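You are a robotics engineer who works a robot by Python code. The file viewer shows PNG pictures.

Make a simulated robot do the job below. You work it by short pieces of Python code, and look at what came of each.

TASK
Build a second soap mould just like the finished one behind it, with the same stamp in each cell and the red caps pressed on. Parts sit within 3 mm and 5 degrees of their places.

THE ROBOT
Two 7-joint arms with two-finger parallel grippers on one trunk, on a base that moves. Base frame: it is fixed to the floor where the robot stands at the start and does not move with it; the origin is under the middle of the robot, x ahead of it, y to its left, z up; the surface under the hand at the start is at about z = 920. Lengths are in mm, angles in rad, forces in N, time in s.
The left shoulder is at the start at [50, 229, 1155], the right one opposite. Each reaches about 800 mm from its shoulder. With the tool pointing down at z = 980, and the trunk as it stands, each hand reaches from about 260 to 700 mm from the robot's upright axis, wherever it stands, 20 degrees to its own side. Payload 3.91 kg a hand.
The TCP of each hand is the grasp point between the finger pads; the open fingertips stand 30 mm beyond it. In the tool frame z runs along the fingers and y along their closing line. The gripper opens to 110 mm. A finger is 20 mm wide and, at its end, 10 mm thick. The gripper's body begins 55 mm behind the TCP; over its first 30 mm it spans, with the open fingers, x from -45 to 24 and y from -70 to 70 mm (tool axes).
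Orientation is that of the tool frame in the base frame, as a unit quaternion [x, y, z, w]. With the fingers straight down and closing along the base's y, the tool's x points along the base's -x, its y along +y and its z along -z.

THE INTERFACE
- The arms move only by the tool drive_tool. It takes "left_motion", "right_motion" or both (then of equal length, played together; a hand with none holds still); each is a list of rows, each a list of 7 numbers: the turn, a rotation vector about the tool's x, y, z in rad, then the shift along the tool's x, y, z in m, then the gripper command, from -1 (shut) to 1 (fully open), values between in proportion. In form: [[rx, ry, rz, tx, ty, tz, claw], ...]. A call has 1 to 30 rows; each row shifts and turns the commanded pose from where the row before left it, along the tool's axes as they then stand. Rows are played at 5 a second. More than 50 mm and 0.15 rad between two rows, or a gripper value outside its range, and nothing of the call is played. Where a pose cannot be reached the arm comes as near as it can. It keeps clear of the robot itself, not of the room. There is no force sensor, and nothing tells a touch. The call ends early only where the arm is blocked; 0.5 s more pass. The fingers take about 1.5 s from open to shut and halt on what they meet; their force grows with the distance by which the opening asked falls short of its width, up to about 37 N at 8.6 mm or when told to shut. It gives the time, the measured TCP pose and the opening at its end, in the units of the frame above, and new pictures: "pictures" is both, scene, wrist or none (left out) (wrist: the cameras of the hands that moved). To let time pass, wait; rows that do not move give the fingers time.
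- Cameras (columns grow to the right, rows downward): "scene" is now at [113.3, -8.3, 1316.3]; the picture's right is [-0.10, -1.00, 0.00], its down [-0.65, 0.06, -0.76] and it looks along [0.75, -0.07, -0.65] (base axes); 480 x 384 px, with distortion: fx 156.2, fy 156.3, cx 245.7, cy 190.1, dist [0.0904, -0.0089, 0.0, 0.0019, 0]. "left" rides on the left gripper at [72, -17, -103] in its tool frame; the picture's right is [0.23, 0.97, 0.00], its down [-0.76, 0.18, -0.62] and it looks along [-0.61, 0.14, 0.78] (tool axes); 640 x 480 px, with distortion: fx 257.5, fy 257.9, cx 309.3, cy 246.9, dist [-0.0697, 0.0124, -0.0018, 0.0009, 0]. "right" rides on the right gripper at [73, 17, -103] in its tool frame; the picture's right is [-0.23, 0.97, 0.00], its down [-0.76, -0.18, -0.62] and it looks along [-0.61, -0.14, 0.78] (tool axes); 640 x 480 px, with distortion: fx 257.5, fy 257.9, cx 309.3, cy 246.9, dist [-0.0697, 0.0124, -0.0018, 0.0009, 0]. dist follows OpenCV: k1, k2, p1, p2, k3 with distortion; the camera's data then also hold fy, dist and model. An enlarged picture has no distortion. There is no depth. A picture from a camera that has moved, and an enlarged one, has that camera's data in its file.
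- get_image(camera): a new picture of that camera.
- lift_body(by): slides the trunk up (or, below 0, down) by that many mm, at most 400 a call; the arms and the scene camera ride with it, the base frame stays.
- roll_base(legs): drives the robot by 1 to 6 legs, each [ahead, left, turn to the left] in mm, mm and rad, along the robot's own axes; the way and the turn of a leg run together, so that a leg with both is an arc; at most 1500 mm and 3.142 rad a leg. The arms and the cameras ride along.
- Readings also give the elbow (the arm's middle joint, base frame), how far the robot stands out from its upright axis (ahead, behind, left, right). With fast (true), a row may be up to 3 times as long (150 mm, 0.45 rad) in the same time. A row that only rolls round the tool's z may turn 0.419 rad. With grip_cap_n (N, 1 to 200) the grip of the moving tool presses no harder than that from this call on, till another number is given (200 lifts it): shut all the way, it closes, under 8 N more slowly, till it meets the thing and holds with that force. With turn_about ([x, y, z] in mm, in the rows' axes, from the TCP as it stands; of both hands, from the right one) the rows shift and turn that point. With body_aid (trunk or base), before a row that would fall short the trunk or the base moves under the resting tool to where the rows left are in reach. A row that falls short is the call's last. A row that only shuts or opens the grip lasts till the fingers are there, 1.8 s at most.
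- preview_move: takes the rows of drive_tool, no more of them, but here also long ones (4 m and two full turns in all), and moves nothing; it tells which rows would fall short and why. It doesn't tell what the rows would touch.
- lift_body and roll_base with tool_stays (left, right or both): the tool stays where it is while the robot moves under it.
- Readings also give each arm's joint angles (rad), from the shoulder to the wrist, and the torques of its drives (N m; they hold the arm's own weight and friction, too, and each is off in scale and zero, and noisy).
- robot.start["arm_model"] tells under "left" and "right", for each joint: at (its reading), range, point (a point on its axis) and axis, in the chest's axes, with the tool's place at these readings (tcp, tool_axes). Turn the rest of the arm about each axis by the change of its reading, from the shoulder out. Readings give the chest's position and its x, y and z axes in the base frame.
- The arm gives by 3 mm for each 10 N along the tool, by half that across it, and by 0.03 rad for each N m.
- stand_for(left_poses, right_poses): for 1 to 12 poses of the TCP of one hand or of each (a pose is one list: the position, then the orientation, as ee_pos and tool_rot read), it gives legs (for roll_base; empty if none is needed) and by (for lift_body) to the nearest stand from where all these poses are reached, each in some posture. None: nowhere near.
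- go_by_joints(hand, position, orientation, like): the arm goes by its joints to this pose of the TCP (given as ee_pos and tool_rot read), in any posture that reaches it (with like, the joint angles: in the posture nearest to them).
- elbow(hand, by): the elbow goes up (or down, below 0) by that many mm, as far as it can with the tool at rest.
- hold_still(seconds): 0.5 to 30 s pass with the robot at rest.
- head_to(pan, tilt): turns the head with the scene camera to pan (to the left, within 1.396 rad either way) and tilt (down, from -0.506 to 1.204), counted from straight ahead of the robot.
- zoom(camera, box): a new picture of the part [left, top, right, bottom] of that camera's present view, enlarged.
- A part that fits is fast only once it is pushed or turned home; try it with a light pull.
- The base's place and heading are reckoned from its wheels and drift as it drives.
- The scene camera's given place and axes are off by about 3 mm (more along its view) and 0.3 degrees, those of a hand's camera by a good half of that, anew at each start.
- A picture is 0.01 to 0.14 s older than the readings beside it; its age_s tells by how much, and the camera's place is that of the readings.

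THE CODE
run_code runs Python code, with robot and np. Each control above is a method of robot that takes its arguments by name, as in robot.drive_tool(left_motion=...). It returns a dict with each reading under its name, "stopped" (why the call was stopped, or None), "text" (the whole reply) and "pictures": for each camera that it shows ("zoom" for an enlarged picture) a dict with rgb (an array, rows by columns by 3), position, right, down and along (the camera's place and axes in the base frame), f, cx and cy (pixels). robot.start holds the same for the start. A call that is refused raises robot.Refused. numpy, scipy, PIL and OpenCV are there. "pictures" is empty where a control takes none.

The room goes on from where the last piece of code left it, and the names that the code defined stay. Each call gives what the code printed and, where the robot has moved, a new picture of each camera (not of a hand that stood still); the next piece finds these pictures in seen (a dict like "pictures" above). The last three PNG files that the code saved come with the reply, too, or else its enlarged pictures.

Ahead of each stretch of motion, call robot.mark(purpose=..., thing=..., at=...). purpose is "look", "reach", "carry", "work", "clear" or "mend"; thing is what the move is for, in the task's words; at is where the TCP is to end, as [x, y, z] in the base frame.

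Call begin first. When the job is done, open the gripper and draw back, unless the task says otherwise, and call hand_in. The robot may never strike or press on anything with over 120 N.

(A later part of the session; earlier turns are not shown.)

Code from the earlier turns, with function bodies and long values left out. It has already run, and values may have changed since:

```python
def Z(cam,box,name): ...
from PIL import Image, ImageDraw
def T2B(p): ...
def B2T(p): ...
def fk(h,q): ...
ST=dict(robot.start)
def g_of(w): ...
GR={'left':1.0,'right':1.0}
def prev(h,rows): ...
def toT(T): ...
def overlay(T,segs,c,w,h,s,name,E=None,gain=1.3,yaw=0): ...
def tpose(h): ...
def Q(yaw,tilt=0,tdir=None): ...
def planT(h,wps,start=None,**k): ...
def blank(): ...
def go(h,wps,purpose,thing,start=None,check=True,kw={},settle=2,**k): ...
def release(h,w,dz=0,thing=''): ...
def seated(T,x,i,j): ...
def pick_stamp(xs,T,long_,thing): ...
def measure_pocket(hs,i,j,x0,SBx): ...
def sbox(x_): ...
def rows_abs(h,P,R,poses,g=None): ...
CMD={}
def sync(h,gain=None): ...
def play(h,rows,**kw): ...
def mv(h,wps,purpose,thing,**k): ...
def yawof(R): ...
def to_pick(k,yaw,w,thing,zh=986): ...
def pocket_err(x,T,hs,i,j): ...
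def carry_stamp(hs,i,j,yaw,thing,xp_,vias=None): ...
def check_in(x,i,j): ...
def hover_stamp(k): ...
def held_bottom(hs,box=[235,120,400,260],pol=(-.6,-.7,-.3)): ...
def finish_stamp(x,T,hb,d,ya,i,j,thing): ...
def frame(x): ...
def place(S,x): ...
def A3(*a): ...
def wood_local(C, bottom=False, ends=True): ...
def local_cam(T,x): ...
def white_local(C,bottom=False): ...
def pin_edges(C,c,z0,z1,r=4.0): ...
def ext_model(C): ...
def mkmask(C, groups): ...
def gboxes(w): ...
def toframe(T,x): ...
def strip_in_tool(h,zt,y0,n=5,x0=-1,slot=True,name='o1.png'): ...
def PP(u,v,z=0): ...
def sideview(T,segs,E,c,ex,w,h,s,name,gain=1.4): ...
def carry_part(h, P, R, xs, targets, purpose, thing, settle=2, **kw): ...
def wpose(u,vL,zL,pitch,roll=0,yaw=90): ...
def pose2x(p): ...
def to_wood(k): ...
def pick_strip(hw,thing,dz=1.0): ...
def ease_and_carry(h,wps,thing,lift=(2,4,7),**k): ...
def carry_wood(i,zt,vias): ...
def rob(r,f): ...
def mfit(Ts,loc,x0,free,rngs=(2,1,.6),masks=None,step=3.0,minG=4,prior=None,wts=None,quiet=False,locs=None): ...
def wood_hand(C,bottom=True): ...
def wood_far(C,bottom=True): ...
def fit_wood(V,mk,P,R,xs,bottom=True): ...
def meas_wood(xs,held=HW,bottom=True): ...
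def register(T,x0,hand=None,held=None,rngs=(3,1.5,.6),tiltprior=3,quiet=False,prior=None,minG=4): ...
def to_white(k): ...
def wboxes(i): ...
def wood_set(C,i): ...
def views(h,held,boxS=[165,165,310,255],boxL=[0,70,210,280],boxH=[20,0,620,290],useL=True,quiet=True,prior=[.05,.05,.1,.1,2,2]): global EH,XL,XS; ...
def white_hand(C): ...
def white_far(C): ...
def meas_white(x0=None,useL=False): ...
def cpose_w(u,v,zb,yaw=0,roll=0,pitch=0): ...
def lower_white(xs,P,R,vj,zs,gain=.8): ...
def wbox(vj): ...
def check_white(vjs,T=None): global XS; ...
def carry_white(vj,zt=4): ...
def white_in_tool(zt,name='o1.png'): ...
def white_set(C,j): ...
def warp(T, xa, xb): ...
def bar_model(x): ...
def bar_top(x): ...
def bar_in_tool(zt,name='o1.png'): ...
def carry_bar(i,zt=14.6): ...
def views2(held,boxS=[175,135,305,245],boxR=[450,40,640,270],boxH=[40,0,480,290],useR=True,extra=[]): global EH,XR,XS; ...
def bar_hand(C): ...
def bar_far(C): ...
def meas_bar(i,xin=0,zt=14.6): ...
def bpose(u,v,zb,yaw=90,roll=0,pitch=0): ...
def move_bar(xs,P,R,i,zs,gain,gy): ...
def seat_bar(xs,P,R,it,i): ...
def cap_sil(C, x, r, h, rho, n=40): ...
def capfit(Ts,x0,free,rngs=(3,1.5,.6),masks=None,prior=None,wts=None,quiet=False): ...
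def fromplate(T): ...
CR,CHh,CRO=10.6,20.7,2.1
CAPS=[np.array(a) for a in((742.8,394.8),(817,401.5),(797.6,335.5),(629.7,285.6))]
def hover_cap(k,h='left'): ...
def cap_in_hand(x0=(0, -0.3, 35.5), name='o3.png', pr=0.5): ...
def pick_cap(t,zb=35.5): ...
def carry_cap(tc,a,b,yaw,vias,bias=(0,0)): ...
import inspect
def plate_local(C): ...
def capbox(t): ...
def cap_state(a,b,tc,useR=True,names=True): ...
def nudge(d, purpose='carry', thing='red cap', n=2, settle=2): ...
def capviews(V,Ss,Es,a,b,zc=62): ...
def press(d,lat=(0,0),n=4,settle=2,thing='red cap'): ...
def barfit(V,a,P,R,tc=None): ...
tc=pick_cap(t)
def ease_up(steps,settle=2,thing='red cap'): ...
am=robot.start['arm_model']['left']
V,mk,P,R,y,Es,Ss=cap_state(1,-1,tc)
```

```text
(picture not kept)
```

```python
P,R=CMD['left'];c=A3(*CAPS[3][:2],0)+[0.5,0.5,0]
wps=[(P+[0,0,34],R,None),([552,215,1066],Q(-62),27),([598,290,1060],Q(-88),27),([c[0],c[1]+2,1022],Q(-90),27),([c[0],c[1],990],Q(-90),27)]
# reach check for the two pins after this
rows=planT('left',wps+[([c[0],c[1],960],Q(-90),27),([c[0],c[1]+3,1040],Q(-90),27),([549,325,1062],Q(-62),27),([549,325,1010],Q(-62),27)],CMD['left'],v=150,w=.45)
print(len(rows),prev('left',rows)[:300])
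mv('left',wps,'reach','red cap',w=.135)
t=hover_cap(3)
```

```text
8 every row is in reach
t 259.3 rows 18 err [ 0.17  -0.533 -2.6  ] w 27.1 elbow [ 554.  576. 1146.] q [ 1.46  1.25 -1.35  1.74  1.56 -1.68 -0.18] chest z 1154.0
   sync diff [ 0.139 -0.433 -1.93 ] [-0.028  0.111  0.162]
cap [631.637 288.229 925.453   0.      0.     10.6    20.7     2.1  ] [(51, 0.039)]
cap bottom in tool [ 2.507  1.401 63.283]
at 259 s; pictures: scene, left, o1.png
```

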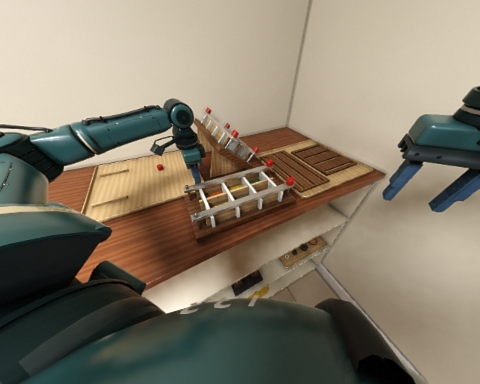

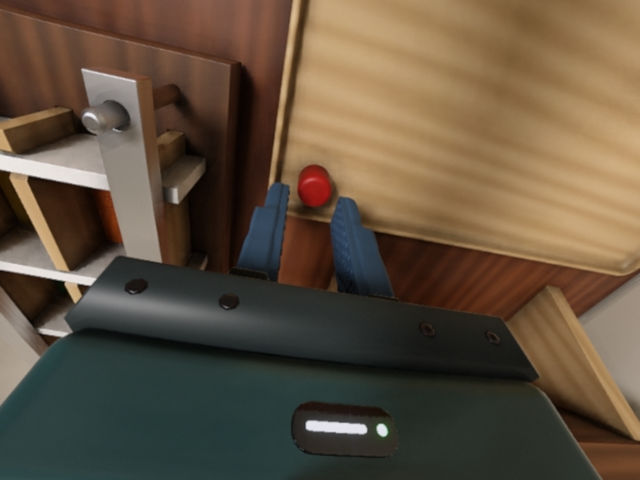

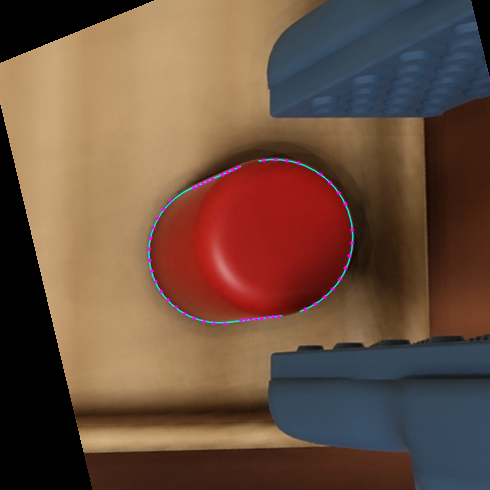

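```python
tc=pick_cap(t+A3(0,.5,0));print(tpose('left')[0],CMD['left'][0],ST['left_joint torques'])
```

```text
w 20.2
held cap bottom in tool [-0.98   0.134 35.571] tilt [0.214 0.117] 36 0.176
[633.36  288.174 962.   ] [632.083 288.165 961.627] [9.73, 1.63, 6.17, -0.02, -0.08, -0.06, 0.04]
at 261 s; pictures: scene, left, o3.png
```

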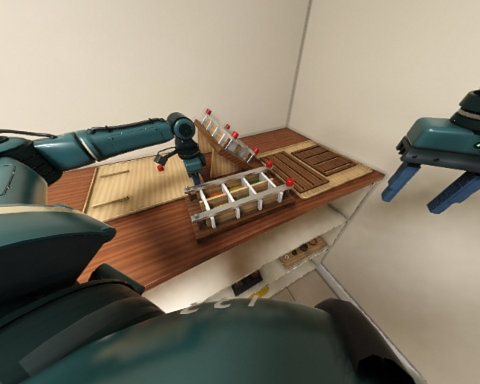

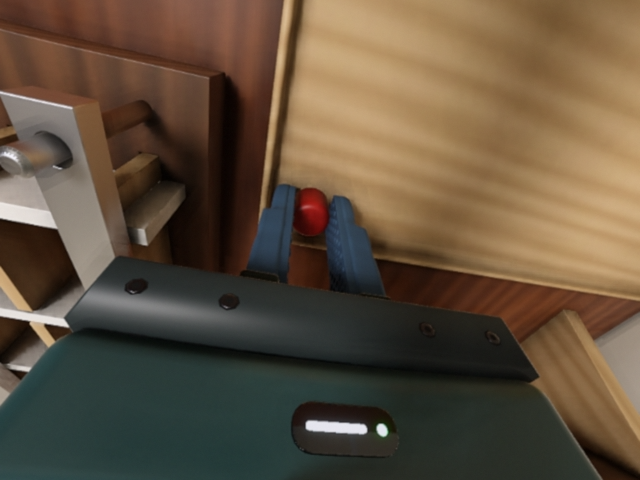

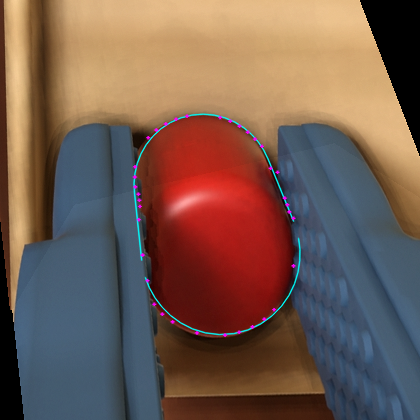

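```python
P,R=CMD['left'];yaw=-60
tg=PP(-60,147,62+5)-Q(yaw).apply(tc)
wps=[(P+[0,1,45],R,None),([615,298,1052],Q(-85),None),([550,312,1070],Q(-75),None),([455,322,1070],Q(-62),None),(tg+[0,0,15],Q(yaw),None),(tg,Q(yaw),None)]
rows=planT('left',wps+[(tg-[0,0,40],Q(yaw),None)],CMD['left']);pv=prev('left',rows);print(len(rows),pv[:300])
if pv.startswith('every'):
    mv('left',wps,'carry','red cap')
    print(tpose('left')[0],CMD['left'][0],ST['left_joint torques'])
```

```text
11 every row is in reach
t 263.4 rows 12 err [-0.946 -1.704  0.69 ] w 20.1 elbow [ 550.  589. 1170.] q [ 1.6   1.3  -1.25  2.44  1.85 -1.78  1.02] chest z 1160.4
   sync diff [-0.089 -1.488  0.004] [-0.049  0.164 -0.03 ]
[ 426.695  323.45  1049.   ] [ 427.627  324.931 1048.311] [6.03, 0.52, 4.35, -1.49, -0.13, 0.04, -0.01]
at 263 s; pictures: scene, left
```

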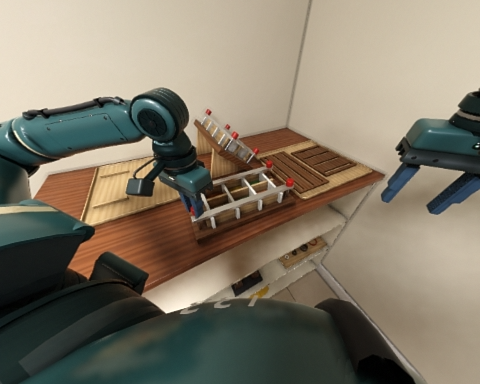

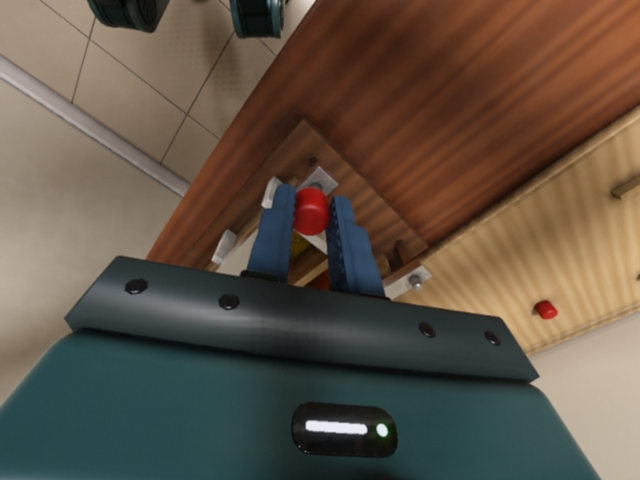

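```python
def cap_state(a,b,tc,useR=True,boxH=[40,0,480,290]):
    V,mk,P,R=views2(capbox(tc),useR=useR,boxH=boxH)
    c=P+R.apply(tc);pin=A3(60*a,147*b,0)
    print('by hand cam + tc: cap bottom',c,'off',(c-pin)[:2],'tool tilt',np.degrees(R.apply([0,0,1])[:2]))
    y,Es,Ss=capfit(V,[*c,0,0,CR,CHh,CRO],[0,1,2],rngs=(2,1,.6),masks=mk,wts=[1,.6,.7][:len(V)])
    print('all views: off',(y[:3]-pin))
    return V,mk,P,R,y,Es,Ss
BH2=[200,105,450,305]
V,mk,P,R,y,Es,Ss=cap_state(-1,1,tc,useR=False,boxH=BH2);capviews(V,Ss,Es,-1,1)
overlay(V[0],plate_local(V[0][0]['position']),[-10,120,50],220,220,4,'o1.png',gain=1.2)
```

```text
reg hand [488.563 177.228 945.682  -0.21    0.003  -0.01 ] 175 head [492.059 176.064 951.362   0.511] 923 right [488.68  176.513 946.519   0.136] 0
by hand cam + tc: cap bottom [-60.116 145.596  66.38 ] off [-0.116 -1.404] tool tilt [-0.081 -0.1  ]
cap [-60.609 145.306  66.731   0.      0.     10.6    20.7     2.1  ] [(34, 0.033), (2, 0.052)]
all views: off [-0.609 -1.694 66.731]
at 263 s; pictures: v.png, o1.png
```

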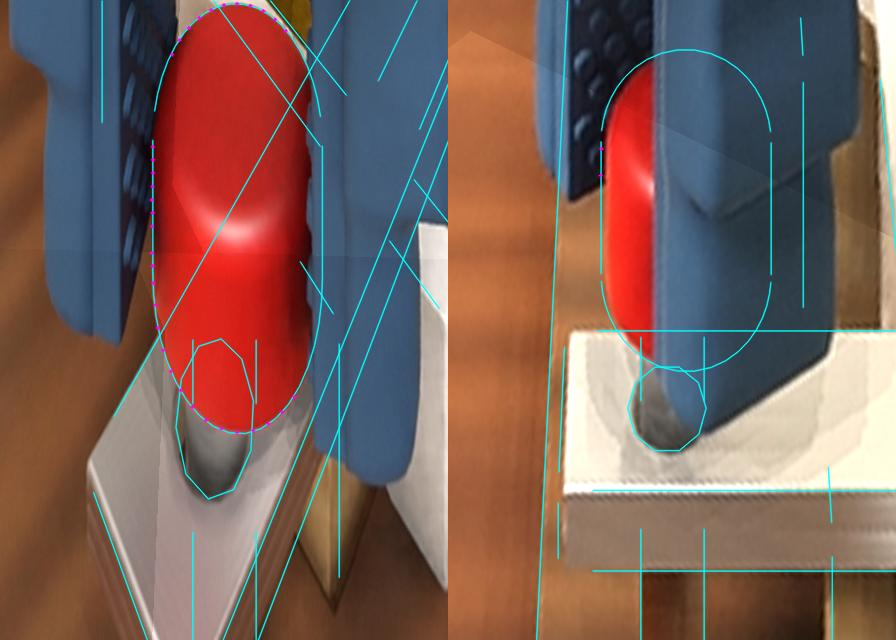

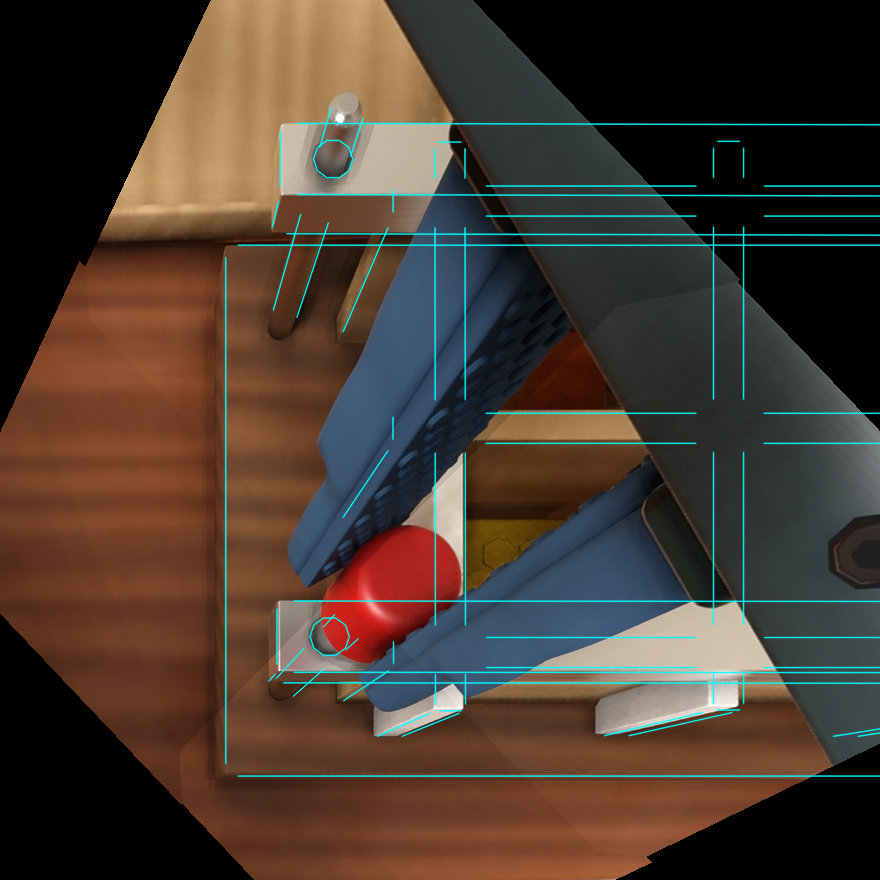

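```python
def refit(V,mk,y,a,b):
    m2=[mk[0],lambda p,v0=y[1]: p[1]>v0+5.0]
    y2,Es,Ss=capfit(V,y,[0,1,2],rngs=(1.5,1,.6),masks=m2,wts=[1,.8]);print('refit off',y2[:3]-A3(60*a,147*b,0));return y2,Es,Ss
y,Es,Ss=refit(V,mk,y,-1,1)
off=y[:2]-np.array([-60,147])
nudge([-off[0]*.7,-off[1]*.65,63.5-y[2]])
V,mk,P,R,y,Es,Ss=cap_state(-1,1,tc,useR=False,boxH=BH2);y,Es,Ss=refit(V,mk,y,-1,1);capviews(V,Ss,Es,-1,1);print(ST['left_joint torques'])
```

```text
cap [-60.62  145.323  66.762   0.      0.     10.6    20.7     2.1  ] [(35, 0.033), (4, 0.15)]
refit off [-0.62  -1.677 66.762]
tcp [ 427.459  324.558 1046.1  ] cmd [ 428.057  326.023 1045.049] None w 20.1
reg hand [488.959 177.018 945.487  -0.034  -0.028   0.042] 176 head [492.056 176.013 951.344   0.512] 940 right [488.68  176.513 946.519   0.136] 0
by hand cam + tc: cap bottom [-60.817 146.775  65.096] off [-0.817 -0.225] tool tilt [-0.103 -0.032]
cap [-61.305 146.423  65.375   0.      0.     10.6    20.7     2.1  ] [(22, 0.024), (11, 0.79)]
all views: off [-1.305 -0.577 65.375]
cap [-61.24  146.385  65.286   0.      0.     10.6    20.7     2.1  ] [(21, 0.027), (7, 0.783)]
refit off [-1.24  -0.615 65.286]
[5.58, 0.65, 3.98, -1.49, -0.11, 0.01, 0.01]
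at 264 s; pictures: scene, left, v.png
```

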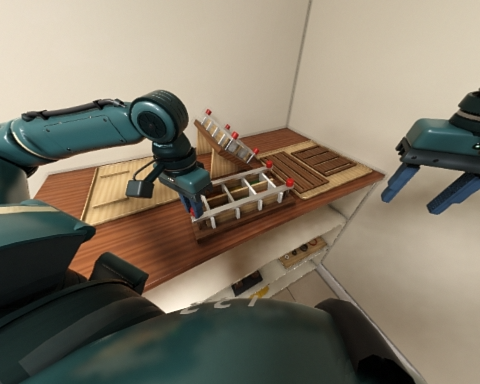

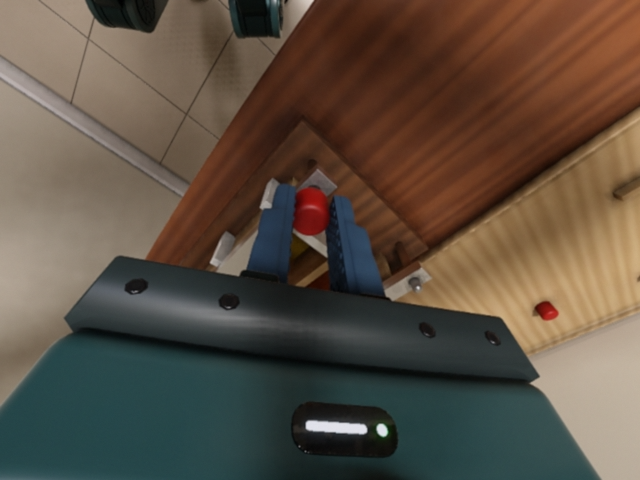

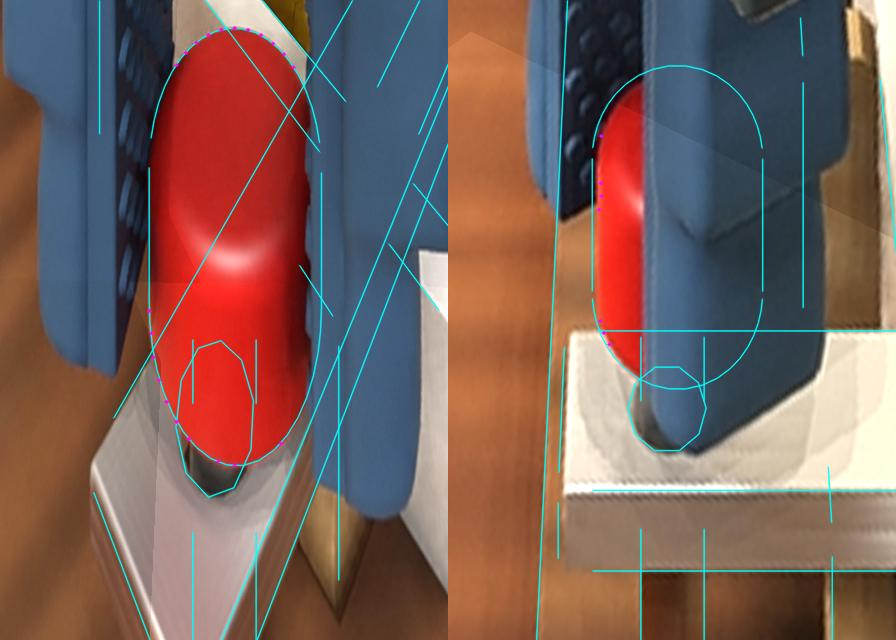

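```python
def slide(lat,steps,settle=2):
    R=CMD['left'][1];g=GR['left']
    robot.mark(purpose='work',thing='red cap',at=T2B(CMD['left'][0]+A3(lat[0],lat[1],-sum(steps))).tolist())
    rows=[[0,0,0,*(R.inv().apply([lat[0]*(k==0),lat[1]*(k==0),-s_])/1000),g] for k,s_ in enumerate(steps)]+[[0,0,0,0,0,0,g]]*settle
    r=play('left',[[float(v) for v in r_] for r_ in rows]);print('tcp',tpose('left')[0],'cmd',CMD['left'][0],r['stopped'],'w',ST['left_width'],ST['left_joint torques'])
slide((.45,1.0),[.3,1.5,3.5,4.2,4.2])
tc2=tc+A3(-.97,.2,1.8)
V,mk,P,R,y,Es,Ss=cap_state(-1,1,tc2,useR=False,boxH=BH2);y,Es,Ss=refit(V,mk,y,-1,1);capviews(V,Ss,Es,-1,1)
```

```text
tcp [ 427.998  325.838 1032.2  ] cmd [ 428.507  327.023 1031.349] None w 20.1 [5.71, 0.67, 4.21, -1.58, 0.02, 0.01, 0.05]
reg hand [489.679 176.684 944.529   0.039  -0.04    0.043] 122 head [492.09  176.    951.328   0.498] 887 right [488.68  176.513 946.519   0.136] 0
by hand cam + tc: cap bottom [-59.79  147.468  48.952] off [0.21  0.468] tool tilt [-0.029 -0.02 ]
cap [-60.946 147.886  51.024   0.      0.     10.6    20.7     2.1  ] [(33, 0.036), (1, 0.025)]
all views: off [-0.946  0.886 51.024]
cap [-60.922 147.867  50.975   0.      0.     10.6    20.7     2.1  ] [(34, 0.034), (4, 0.06)]
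refit off [-0.922  0.867 50.975]
at 266 s; pictures: scene, left, v.png
```

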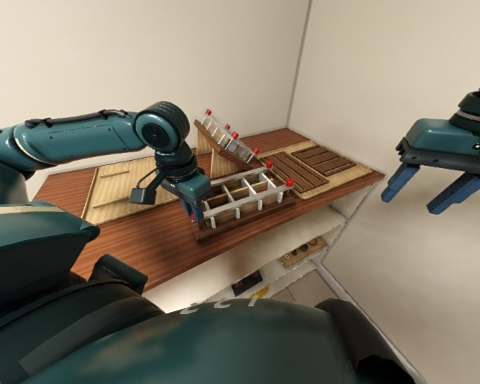

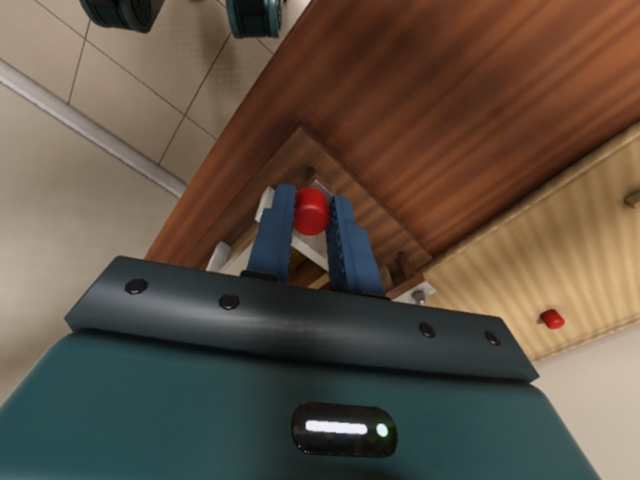

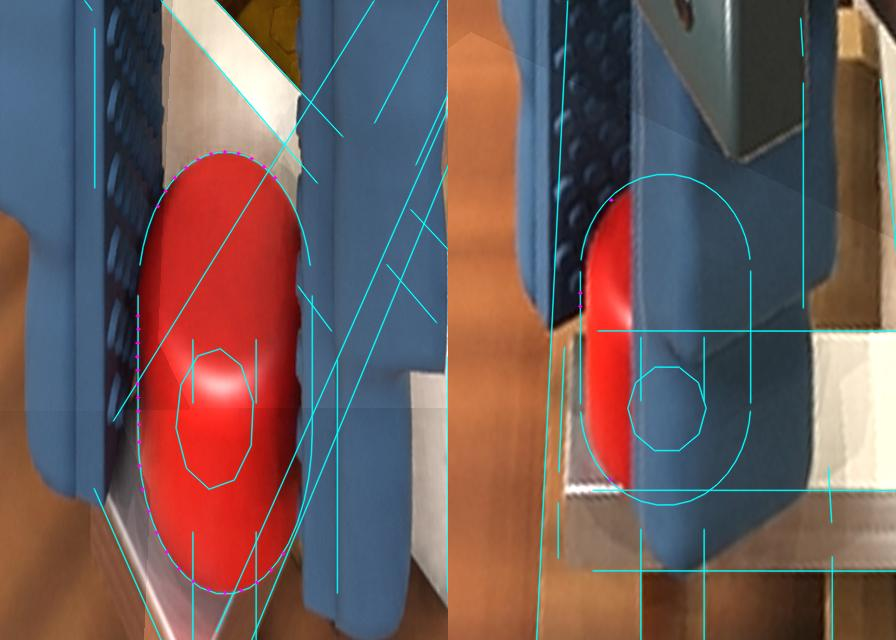

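```python
def force(tau0,tau=None,q=None):
    q=np.array(ST['left_joint angles'] if q is None else q,float);tau=np.array(ST['left_joint torques'] if tau is None else tau)
    def tip(q): p,R,_=fk('left',q);return (p+R@A3(0,0,25))/1000
    J=np.array([(tip(q+np.eye(7)[i]*1e-4)-tip(q))/1e-4 for i in range(7)])
    F=np.linalg.lstsq(J,tau-np.array(tau0),rcond=None)[0]
    F=B2T(np.array(ST['chest axes']).T@F);return F.round(1)
print('cap1',force([15.2,.2,5.9,-.5,-.15,0,.03],[5.61,0.27,-0.39,-0.42,-0.22,0.44,0.06],[1.593,0.377,-1.412,1.415,1.564,-1.737,1.936]))
q2=[1.66,0.41,-1.44,1.06,1.56,-1.76,1.56];f2=[16.4,0.3,5.1,-0.15,-0.08,-0.06,0]
for tt in ([1.98,-0.98,-1.69,0.53,0.47,0.3,0.08],[-1.2,-0.94,-2.88,0.13,0.17,0.85,0.09],[20.92,0.34,7.41,-0.69,-0.31,0.15,0.07]): print('cap2',force(f2,tt,q2))
tau0=list(ST['left_joint torques'])
slide((0,-.3),[4,4,3],settle=1);print('force on cap',force(tau0))
```

```text
cap1 [  0.1  -0.8 -20.9]
cap2 [ -2.4  -0.8 -26.7]
cap2 [ -0.8  -3.4 -33.1]
cap2 [ 1.3 -1.7  8. ]
tcp [ 428.727  326.437 1031.2  ] cmd [ 428.507  326.723 1020.349] None w 20.1 [0.1, -0.15, -1.32, 0.24, -0.13, 0.59, 0.07]
force on cap [ -1.7  -2.5 -25.9]
at 267 s; pictures: scene
```

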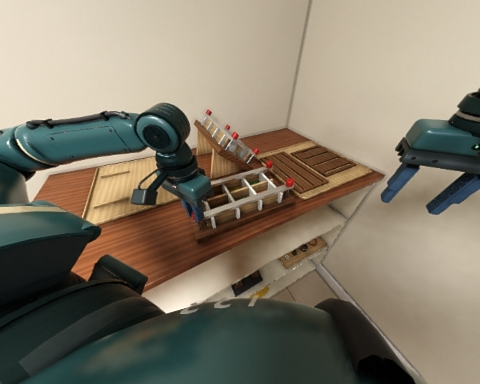

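```python
slide((.2,0),[4],settle=4);print('force on cap',force(tau0))
ease_up([7,5.5,3,1.5]);print('force on cap',force(tau0))
V,mk,P,R,y,Es,Ss=cap_state(-1,1,tc2,useR=False,boxH=BH2);y,Es,Ss=refit(V,mk,y,-1,1);capviews(V,Ss,Es,-1,1)
```

```text
tcp [ 427.882  326.731 1029.5  ] cmd [ 428.707  326.723 1016.349] None w 20.1 [-1.0, -0.53, -2.12, -0.42, -0.56, 0.99, 0.04]
force on cap [ -0.1  -5.8 -32.4]
tcp [ 429.589  325.238 1033.5  ] cmd [ 428.707  326.723 1033.349] None w 20.1 [6.32, -0.18, 4.09, -1.54, -0.1, 0.24, 0.02]
force on cap [-1.2 -2.   0.4]
reg hand [488.489 177.179 945.177   0.05   -0.055   0.033] 130 head [492.045 175.962 951.18    0.577] 879 right [488.68  176.513 946.519   0.136] 0
by hand cam + tc: cap bottom [-59.253 146.725  50.595] off [ 0.747 -0.275] tool tilt [-0.094  0.001]
cap [-59.681 146.746  53.429   0.      0.     10.6    20.7     2.1  ] [(27, 0.117), (15, 0.055)]
all views: off [ 0.319 -0.254 53.429]
cap [-59.844 146.71   53.654   0.      0.     10.6    20.7     2.1  ] [(17, 0.038), (18, 0.049)]
refit off [ 0.156 -0.29  53.654]
at 269 s; pictures: scene, v.png
```

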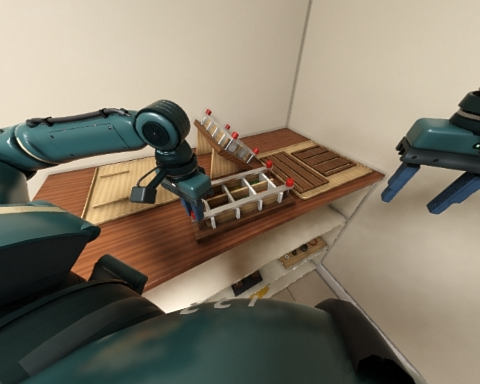

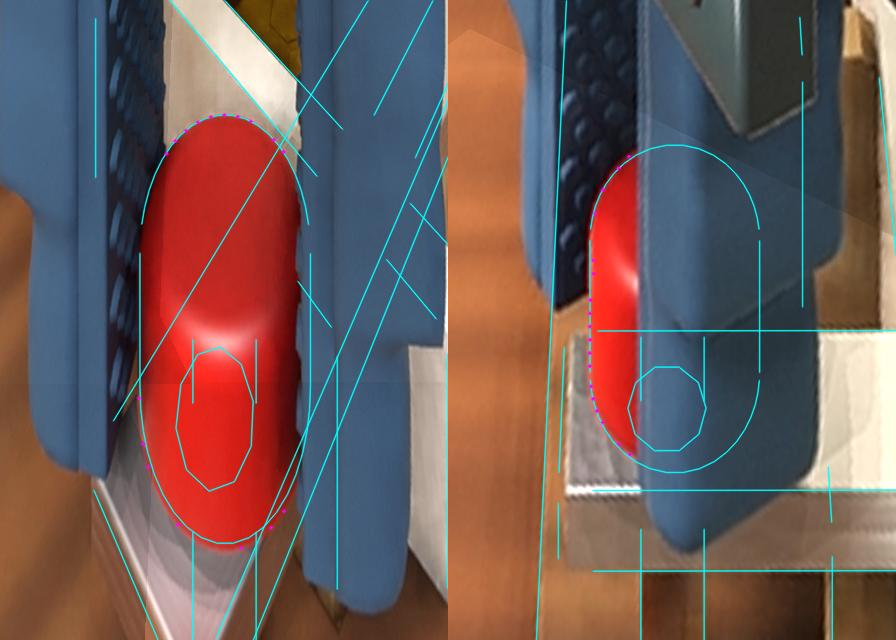

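```python
slide((0,0),[4,4.5,4.5,4.5],settle=1);print('force on cap',force(tau0))
d=tpose('left')[0][2]+1.2-CMD['left'][0][2];print(d)
ease_up(list(d*np.array([.42,.3,.17,.08,.03])));print('force on cap',force(tau0))
tc2=tc
V,mk,P,R,y,Es,Ss=cap_state(-1,1,tc2,useR=False,boxH=BH2);y,Es,Ss=refit(V,mk,y,-1,1);capviews(V,Ss,Es,-1,1)
```

```text
tcp [ 428.762  326.946 1026.9  ] cmd [ 428.707  326.723 1015.849] None w 20.1 [-2.25, -1.43, -2.54, 0.09, -0.34, 1.19, 0.09]
force on cap [ -2.4  -7.4 -36.3]
12.250845603989319
tcp [ 428.597  325.109 1029.6  ] cmd [ 428.707  326.723 1028.1  ] None w 20.1 [5.62, 0.8, 4.11, -1.24, 0.01, 0.05, 0.06]
force on cap [-0.4  0.6 -0. ]
reg hand [489.397 179.203 946.245   0.199  -0.022   0.039] 131 head [491.885 175.964 951.313   0.576] 839 right [488.68  176.513 946.519   0.136] 0
by hand cam + tc: cap bottom [-60.221 147.96   47.749] off [-0.221  0.96 ] tool tilt [-0.109 -0.062]
cap [-59.845 146.918  48.439   0.      0.     10.6    20.7     2.1  ] [(13, 0.018), (13, 0.079)]
all views: off [ 0.155 -0.082 48.439]
cap [-59.863 146.919  48.424   0.      0.     10.6    20.7     2.1  ] [(21, 0.043), (18, 0.069)]
refit off [ 0.137 -0.081 48.424]
at 272 s; pictures: scene, left, v.png
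```

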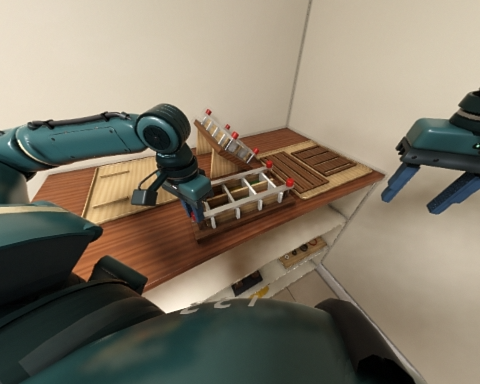

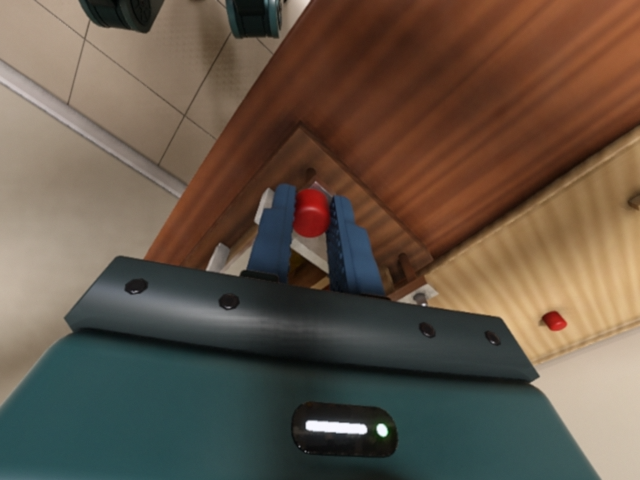

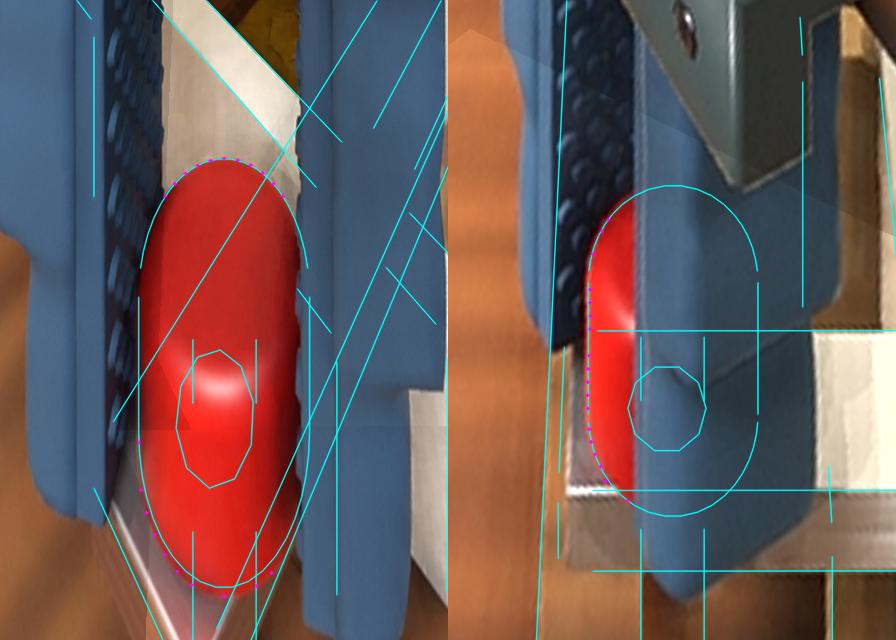

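```python
ease_up([1.1,1.0]);print('force on cap',force(tau0))
V,mk,P,R,y,Es,Ss=cap_state(-1,1,tc2,useR=False,boxH=BH2);y,Es,Ss=refit(V,mk,y,-1,1);capviews(V,Ss,Es,-1,1)
```

```text
tcp [ 429.438  325.622 1032.4  ] cmd [ 428.707  326.723 1030.2  ] None w 20.1 [5.83, 0.08, 4.07, -1.39, -0.07, -0.01, 0.04]
force on cap [-0.9 -0.9 -0.3]
reg hand [488.604 176.996 946.037   0.146   0.008   0.023] 140 head [491.973 175.965 951.299   0.576] 831 right [488.68  176.513 946.519   0.136] 0
by hand cam + tc: cap bottom [-60.138 147.982  49.525] off [-0.138  0.982] tool tilt [-0.069 -0.069]
cap [-60.778 147.973  52.117   0.      0.     10.6    20.7     2.1  ] [(33, 0.027), (4, 0.11)]
all views: off [-0.778  0.973 52.117]
cap [-60.713 147.905  51.971   0.      0.     10.6    20.7     2.1  ] [(31, 0.029), (8, 0.213)]
refit off [-0.713  0.905 51.971]
at 273 s; pictures: scene, v.png
```

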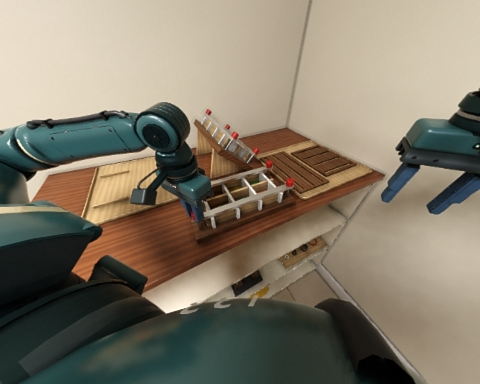

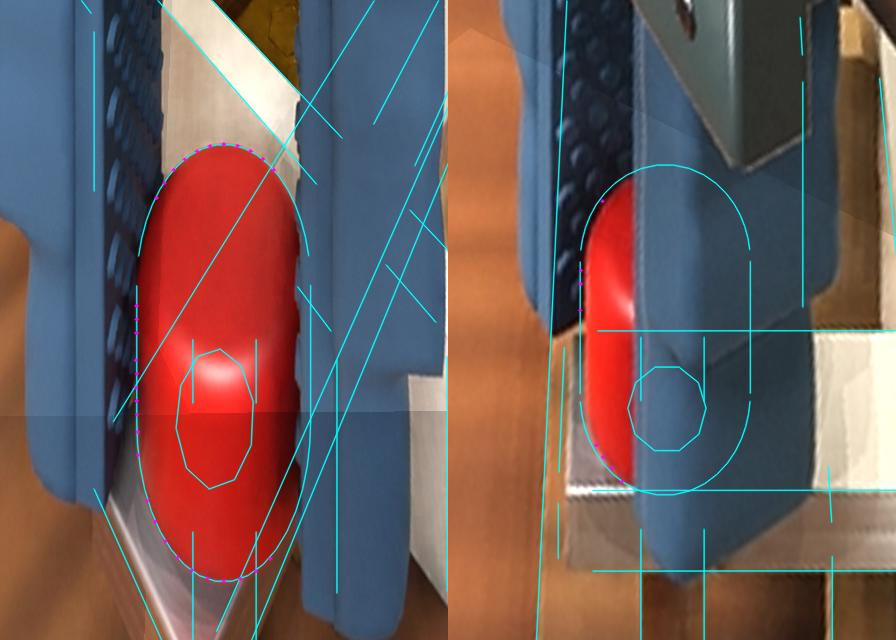

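```python
V3,mk3,P,R=views2(capbox(tc),useR=True,boxH=BH2)
for a in(-1,1):
    y_,Es_,Ss_=capfit(V3[1:],[60*a,-147,49.6,0,0,CR,CHh,CRO],[0,1,2],rngs=(2,1,.6))
    y2_,_,_=capfit(V3[1:],y_,[0,1,2,3,4,6],rngs=(1,.6),prior=[.02,.02,.02,.02,.02,.02])
    ims=[]
    for k,T in enumerate(V3[1:]):
        C=T[0]['position'];c=A3(60*a,-147,55);d=c-C;ex=np.cross(d,[0,0,1]);ex/=np.linalg.norm(ex)
        sideview(T,Ss_[k],None,c,ex,60,70,9,'tmp.jpg',gain=1.3);ims.append(np.array(Image.open('tmp.jpg')))
    Image.fromarray(np.hstack(ims)).save(f'c{a}.png')
    barfit(V3,a,P,R,tc)
Z('scene',[178,195,218,235],'z.png')
```

```text
reg hand [488.603 177.01  946.122   0.144  -0.012   0.041] 145 head [491.97  175.963 951.304   0.571] 845 right [488.251 177.529 946.575   0.293] 519
cap [ -59.961 -146.727   49.515    0.       0.      10.6     20.7      2.1  ] [(43, 0.094), (54, 0.086)]
cap [ -59.534 -147.202   49.51    -1.832   -1.559   10.6     20.51     2.1  ] [(39, 0.086), (50, 0.079)]
fit [-58.487   0.214  49.316  90.438  -0.239  -0.415] [(3, 0.049), (231, 0.04), (119, 0.102)]
cap [  60.033 -147.196   48.645    0.       0.      10.6     20.7      2.1  ] [(37, 0.173), (56, 0.136)]
cap [  59.749 -146.959   49.102    0.996    0.972   10.6     20.231    2.1  ] [(36, 0.075), (55, 0.108)]
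fit [59.76  -0.363 50.212 89.98  -0.164 -0.157] [(7, 0.137), (149, 0.056), (72, 0.139)]
at 273 s; pictures: c-1.png, c1.png, z.png
```

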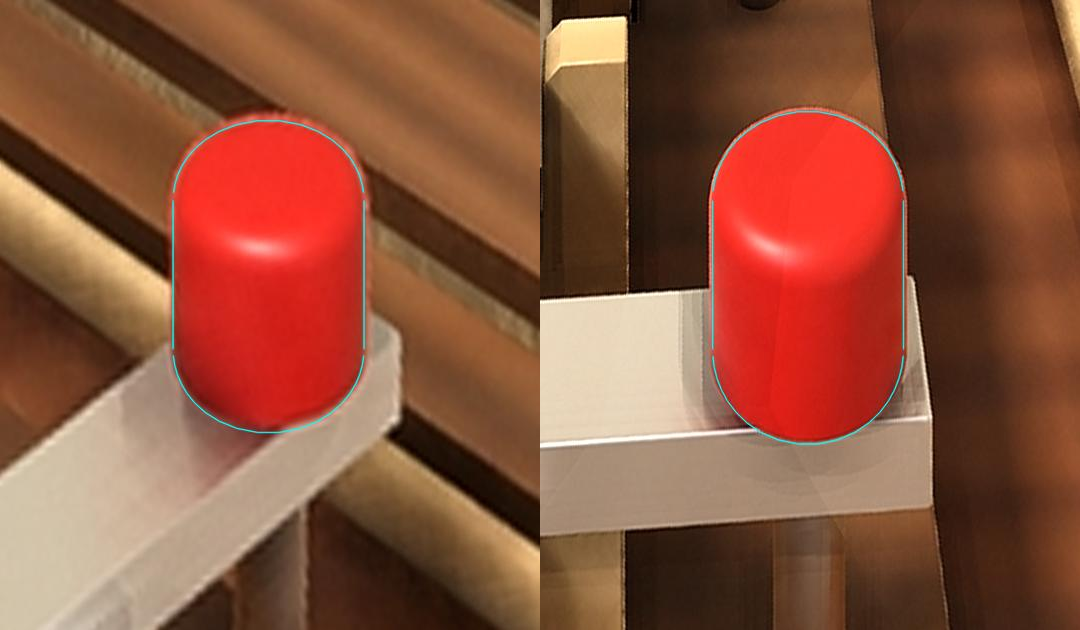

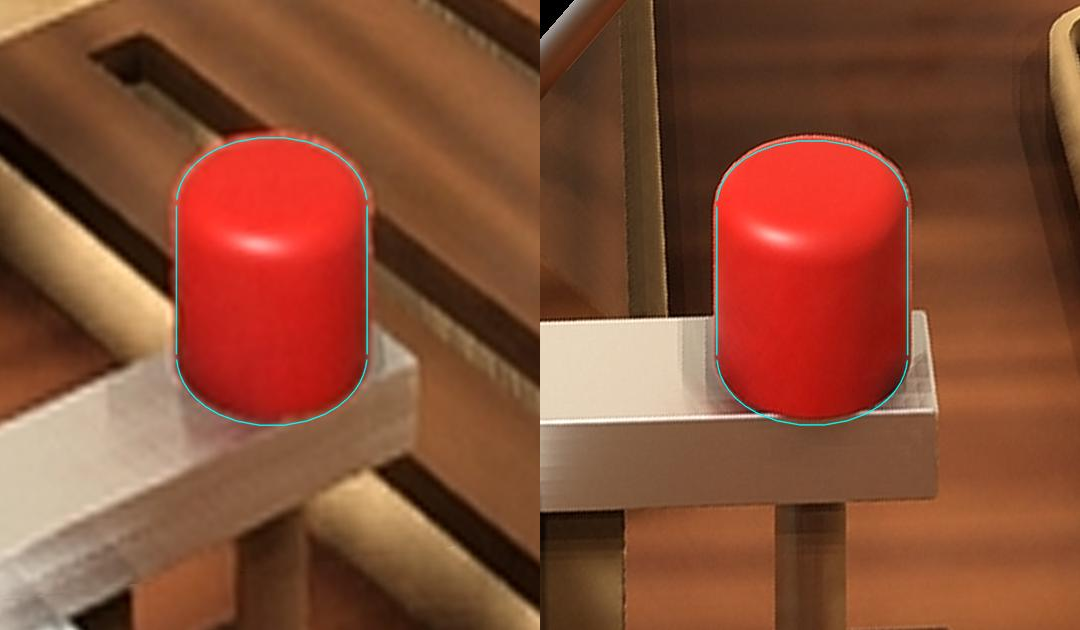

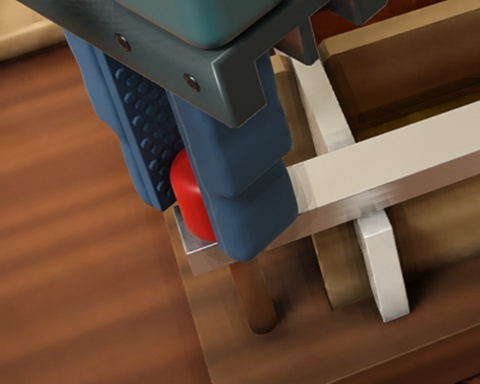

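```python
robot.mark(purpose='mend',thing='red cap',at=T2B(CMD['left'][0]+A3(0,0,1)).tolist())
play('left',[[0,0,0,0,0,0,g_of(26)],[0,0,0,0,0,-.001,g_of(26)],[0,0,0,0,0,0,g_of(26)],[0,0,0,0,0,0,g_of(10)]])
print(ST['left_width'],tpose('left')[0],CMD['left'][0],force(tau0))
tc=cap_in_hand((-1.5,0,37.5),'o3.png')
def slide2(lat,steps,settle=2,purpose='work'):
    R=CMD['left'][1];g=GR['left'];S_=sum(steps)
    robot.mark(purpose=purpose,thing='red cap',at=T2B(CMD['left'][0]+A3(lat[0],lat[1],-S_)).tolist())
    rows=[[0,0,0,*(R.inv().apply([lat[0]*s_/S_,lat[1]*s_/S_,-s_])/1000),g] for s_ in steps]+[[0,0,0,0,0,0,g]]*settle
    r=play('left',[[float(v) for v in r_] for r_ in rows]);print('tcp',tpose('left')[0],'cmd',CMD['left'][0],r['stopped'],'w',ST['left_width'],ST['left_joint torques'],'F',force(tau0),'t',ST['time_s'])
Z('scene',[178,195,218,235],'z0.png')
slide2((.4,1.8),[4,4,4,3.5,2.5],settle=2)
Z('scene',[178,195,218,235],'z1.png')
```

```text
20.3 [ 427.947  326.235 1032.3  ] [ 428.708  326.723 1031.2  ] [-0.5 -0.1 -0.3]
held cap bottom in tool [-1.078 -0.125 37.158] tilt [-0.197 -0.465] 40 0.072
tcp [ 428.602  326.622 1027.3  ] cmd [ 429.108  328.523 1013.2  ] None w 20.3 [-2.84, 1.19, -4.16, 0.42, -0.18, -0.39, 0.03] F [  1.8   1.3 -37.6] t 275.4
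at 275 s; pictures: scene, left, o3.png, z0.png, z1.png
```

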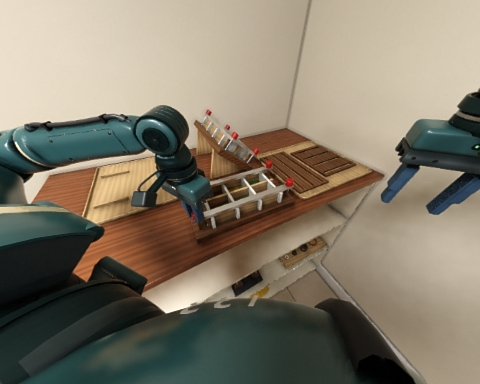

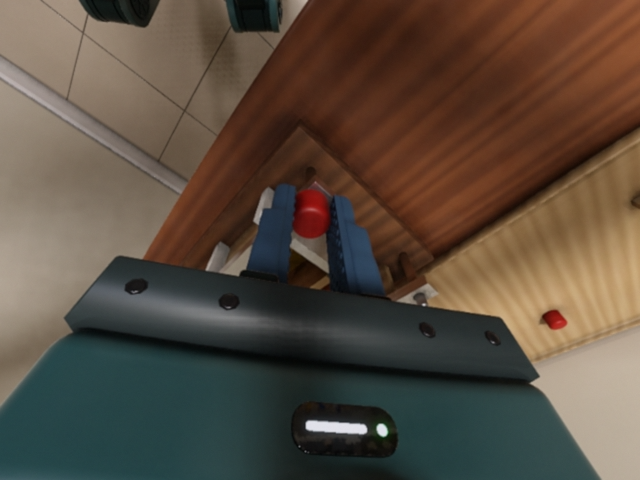

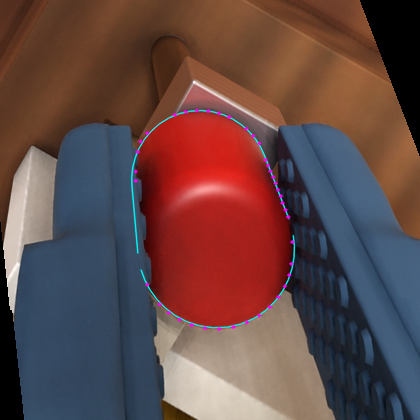

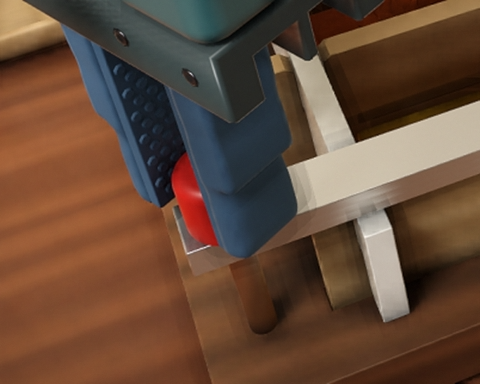

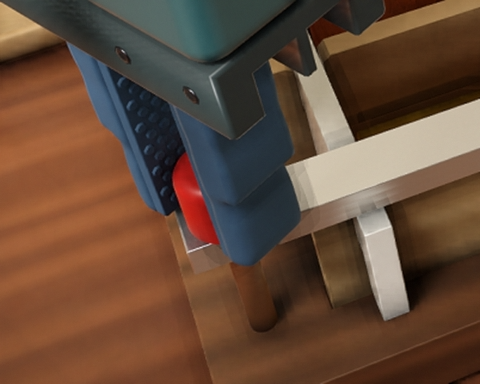

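```python
ease_up([4,3,1.5,.5,0,0,3,2.5,1.5,.9,.4],settle=2);print(force(tau0))
Z('scene',[178,195,218,235],'z1.png')
tc2=cap_in_hand((-1.5,0,34),'o3.png',pr=.1)
```

```text
tcp [ 428.865  326.152 1031.7  ] cmd [ 429.108  328.523 1030.5  ] None w 20.2 [6.13, 0.95, 4.01, -1.31, 0.07, -0.59, 0.05]
[0.2 2.4 1.8]
held cap bottom in tool [-0.251 -0.432 31.598] tilt [-0.341 -0.142] 40 0.038
at 278 s; pictures: scene, left, z1.png, o3.png
```

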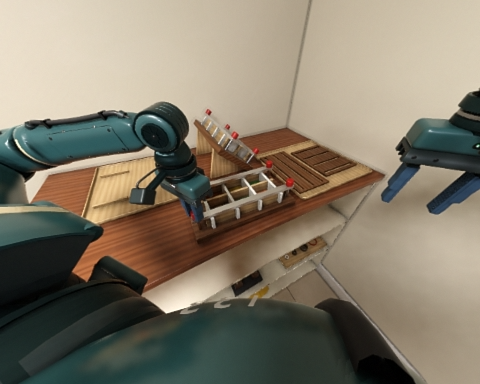

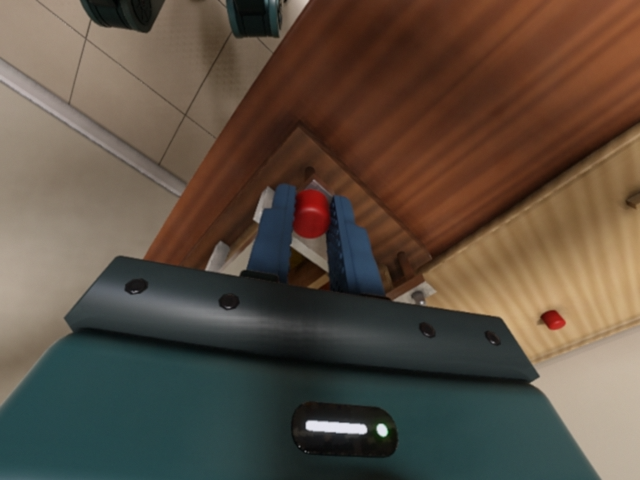

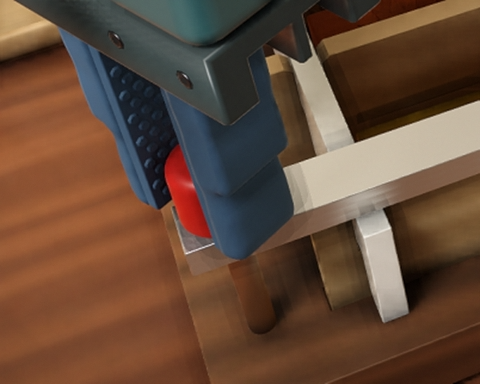

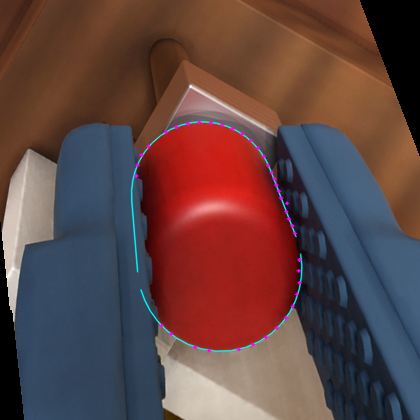

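```python
R=CMD['left'][1];lat=R.inv().apply([-.4,-1.6,0])
robot.mark(purpose='mend',thing='red cap',at=T2B(CMD['left'][0]+A3(-.4,-1.6,19)).tolist())
g0=GR['left'];g1=g_of(27)
rows=[[0,0,0,lat[0]/1000,lat[1]/1000,.003,g0],[0,0,0,0,0,0,g1],[0,0,0,0,0,-.011,g1],[0,0,0,0,0,-.011,g1],[0,0,0,0,0,0,g1],[0,0,0,0,0,0,-1.0]]
play('left',[[float(v) for v in r_] for r_ in rows]);print(ST['left_width'],tpose('left')[0],CMD['left'][0],force(tau0))
Z('scene',[178,190,218,230],'z0.png')
V,mk,P,R=views2([],useR=False,boxH=BH2)
y,Es,Ss=capfit(V,[-60,147,49.8,0,0,CR,CHh,CRO],[0,1,2],rngs=(2,1,.6),masks=mk,wts=[1,.8]);print('fingertips',P+R.apply([0,0,30]));capviews(V,Ss,Es,-1,1)
```

```text
0.0 [ 428.321  325.678 1050.2  ] [ 428.716  326.925 1049.5  ] [ 0.4 -0.3 -0.6]
reg hand [487.623 177.916 946.848   0.044  -0.065   0.013] 228 head [492.158 176.004 951.198   0.554] 852 right [488.251 177.529 946.575   0.293] 0
cap [-60.019 147.602  48.96    0.      0.     10.6    20.7     2.1  ] [(9, 0.152), (25, 0.041)]
fingertips [-60.321 148.686  74.306]
at 281 s; pictures: scene, left, z0.png, v.png
```

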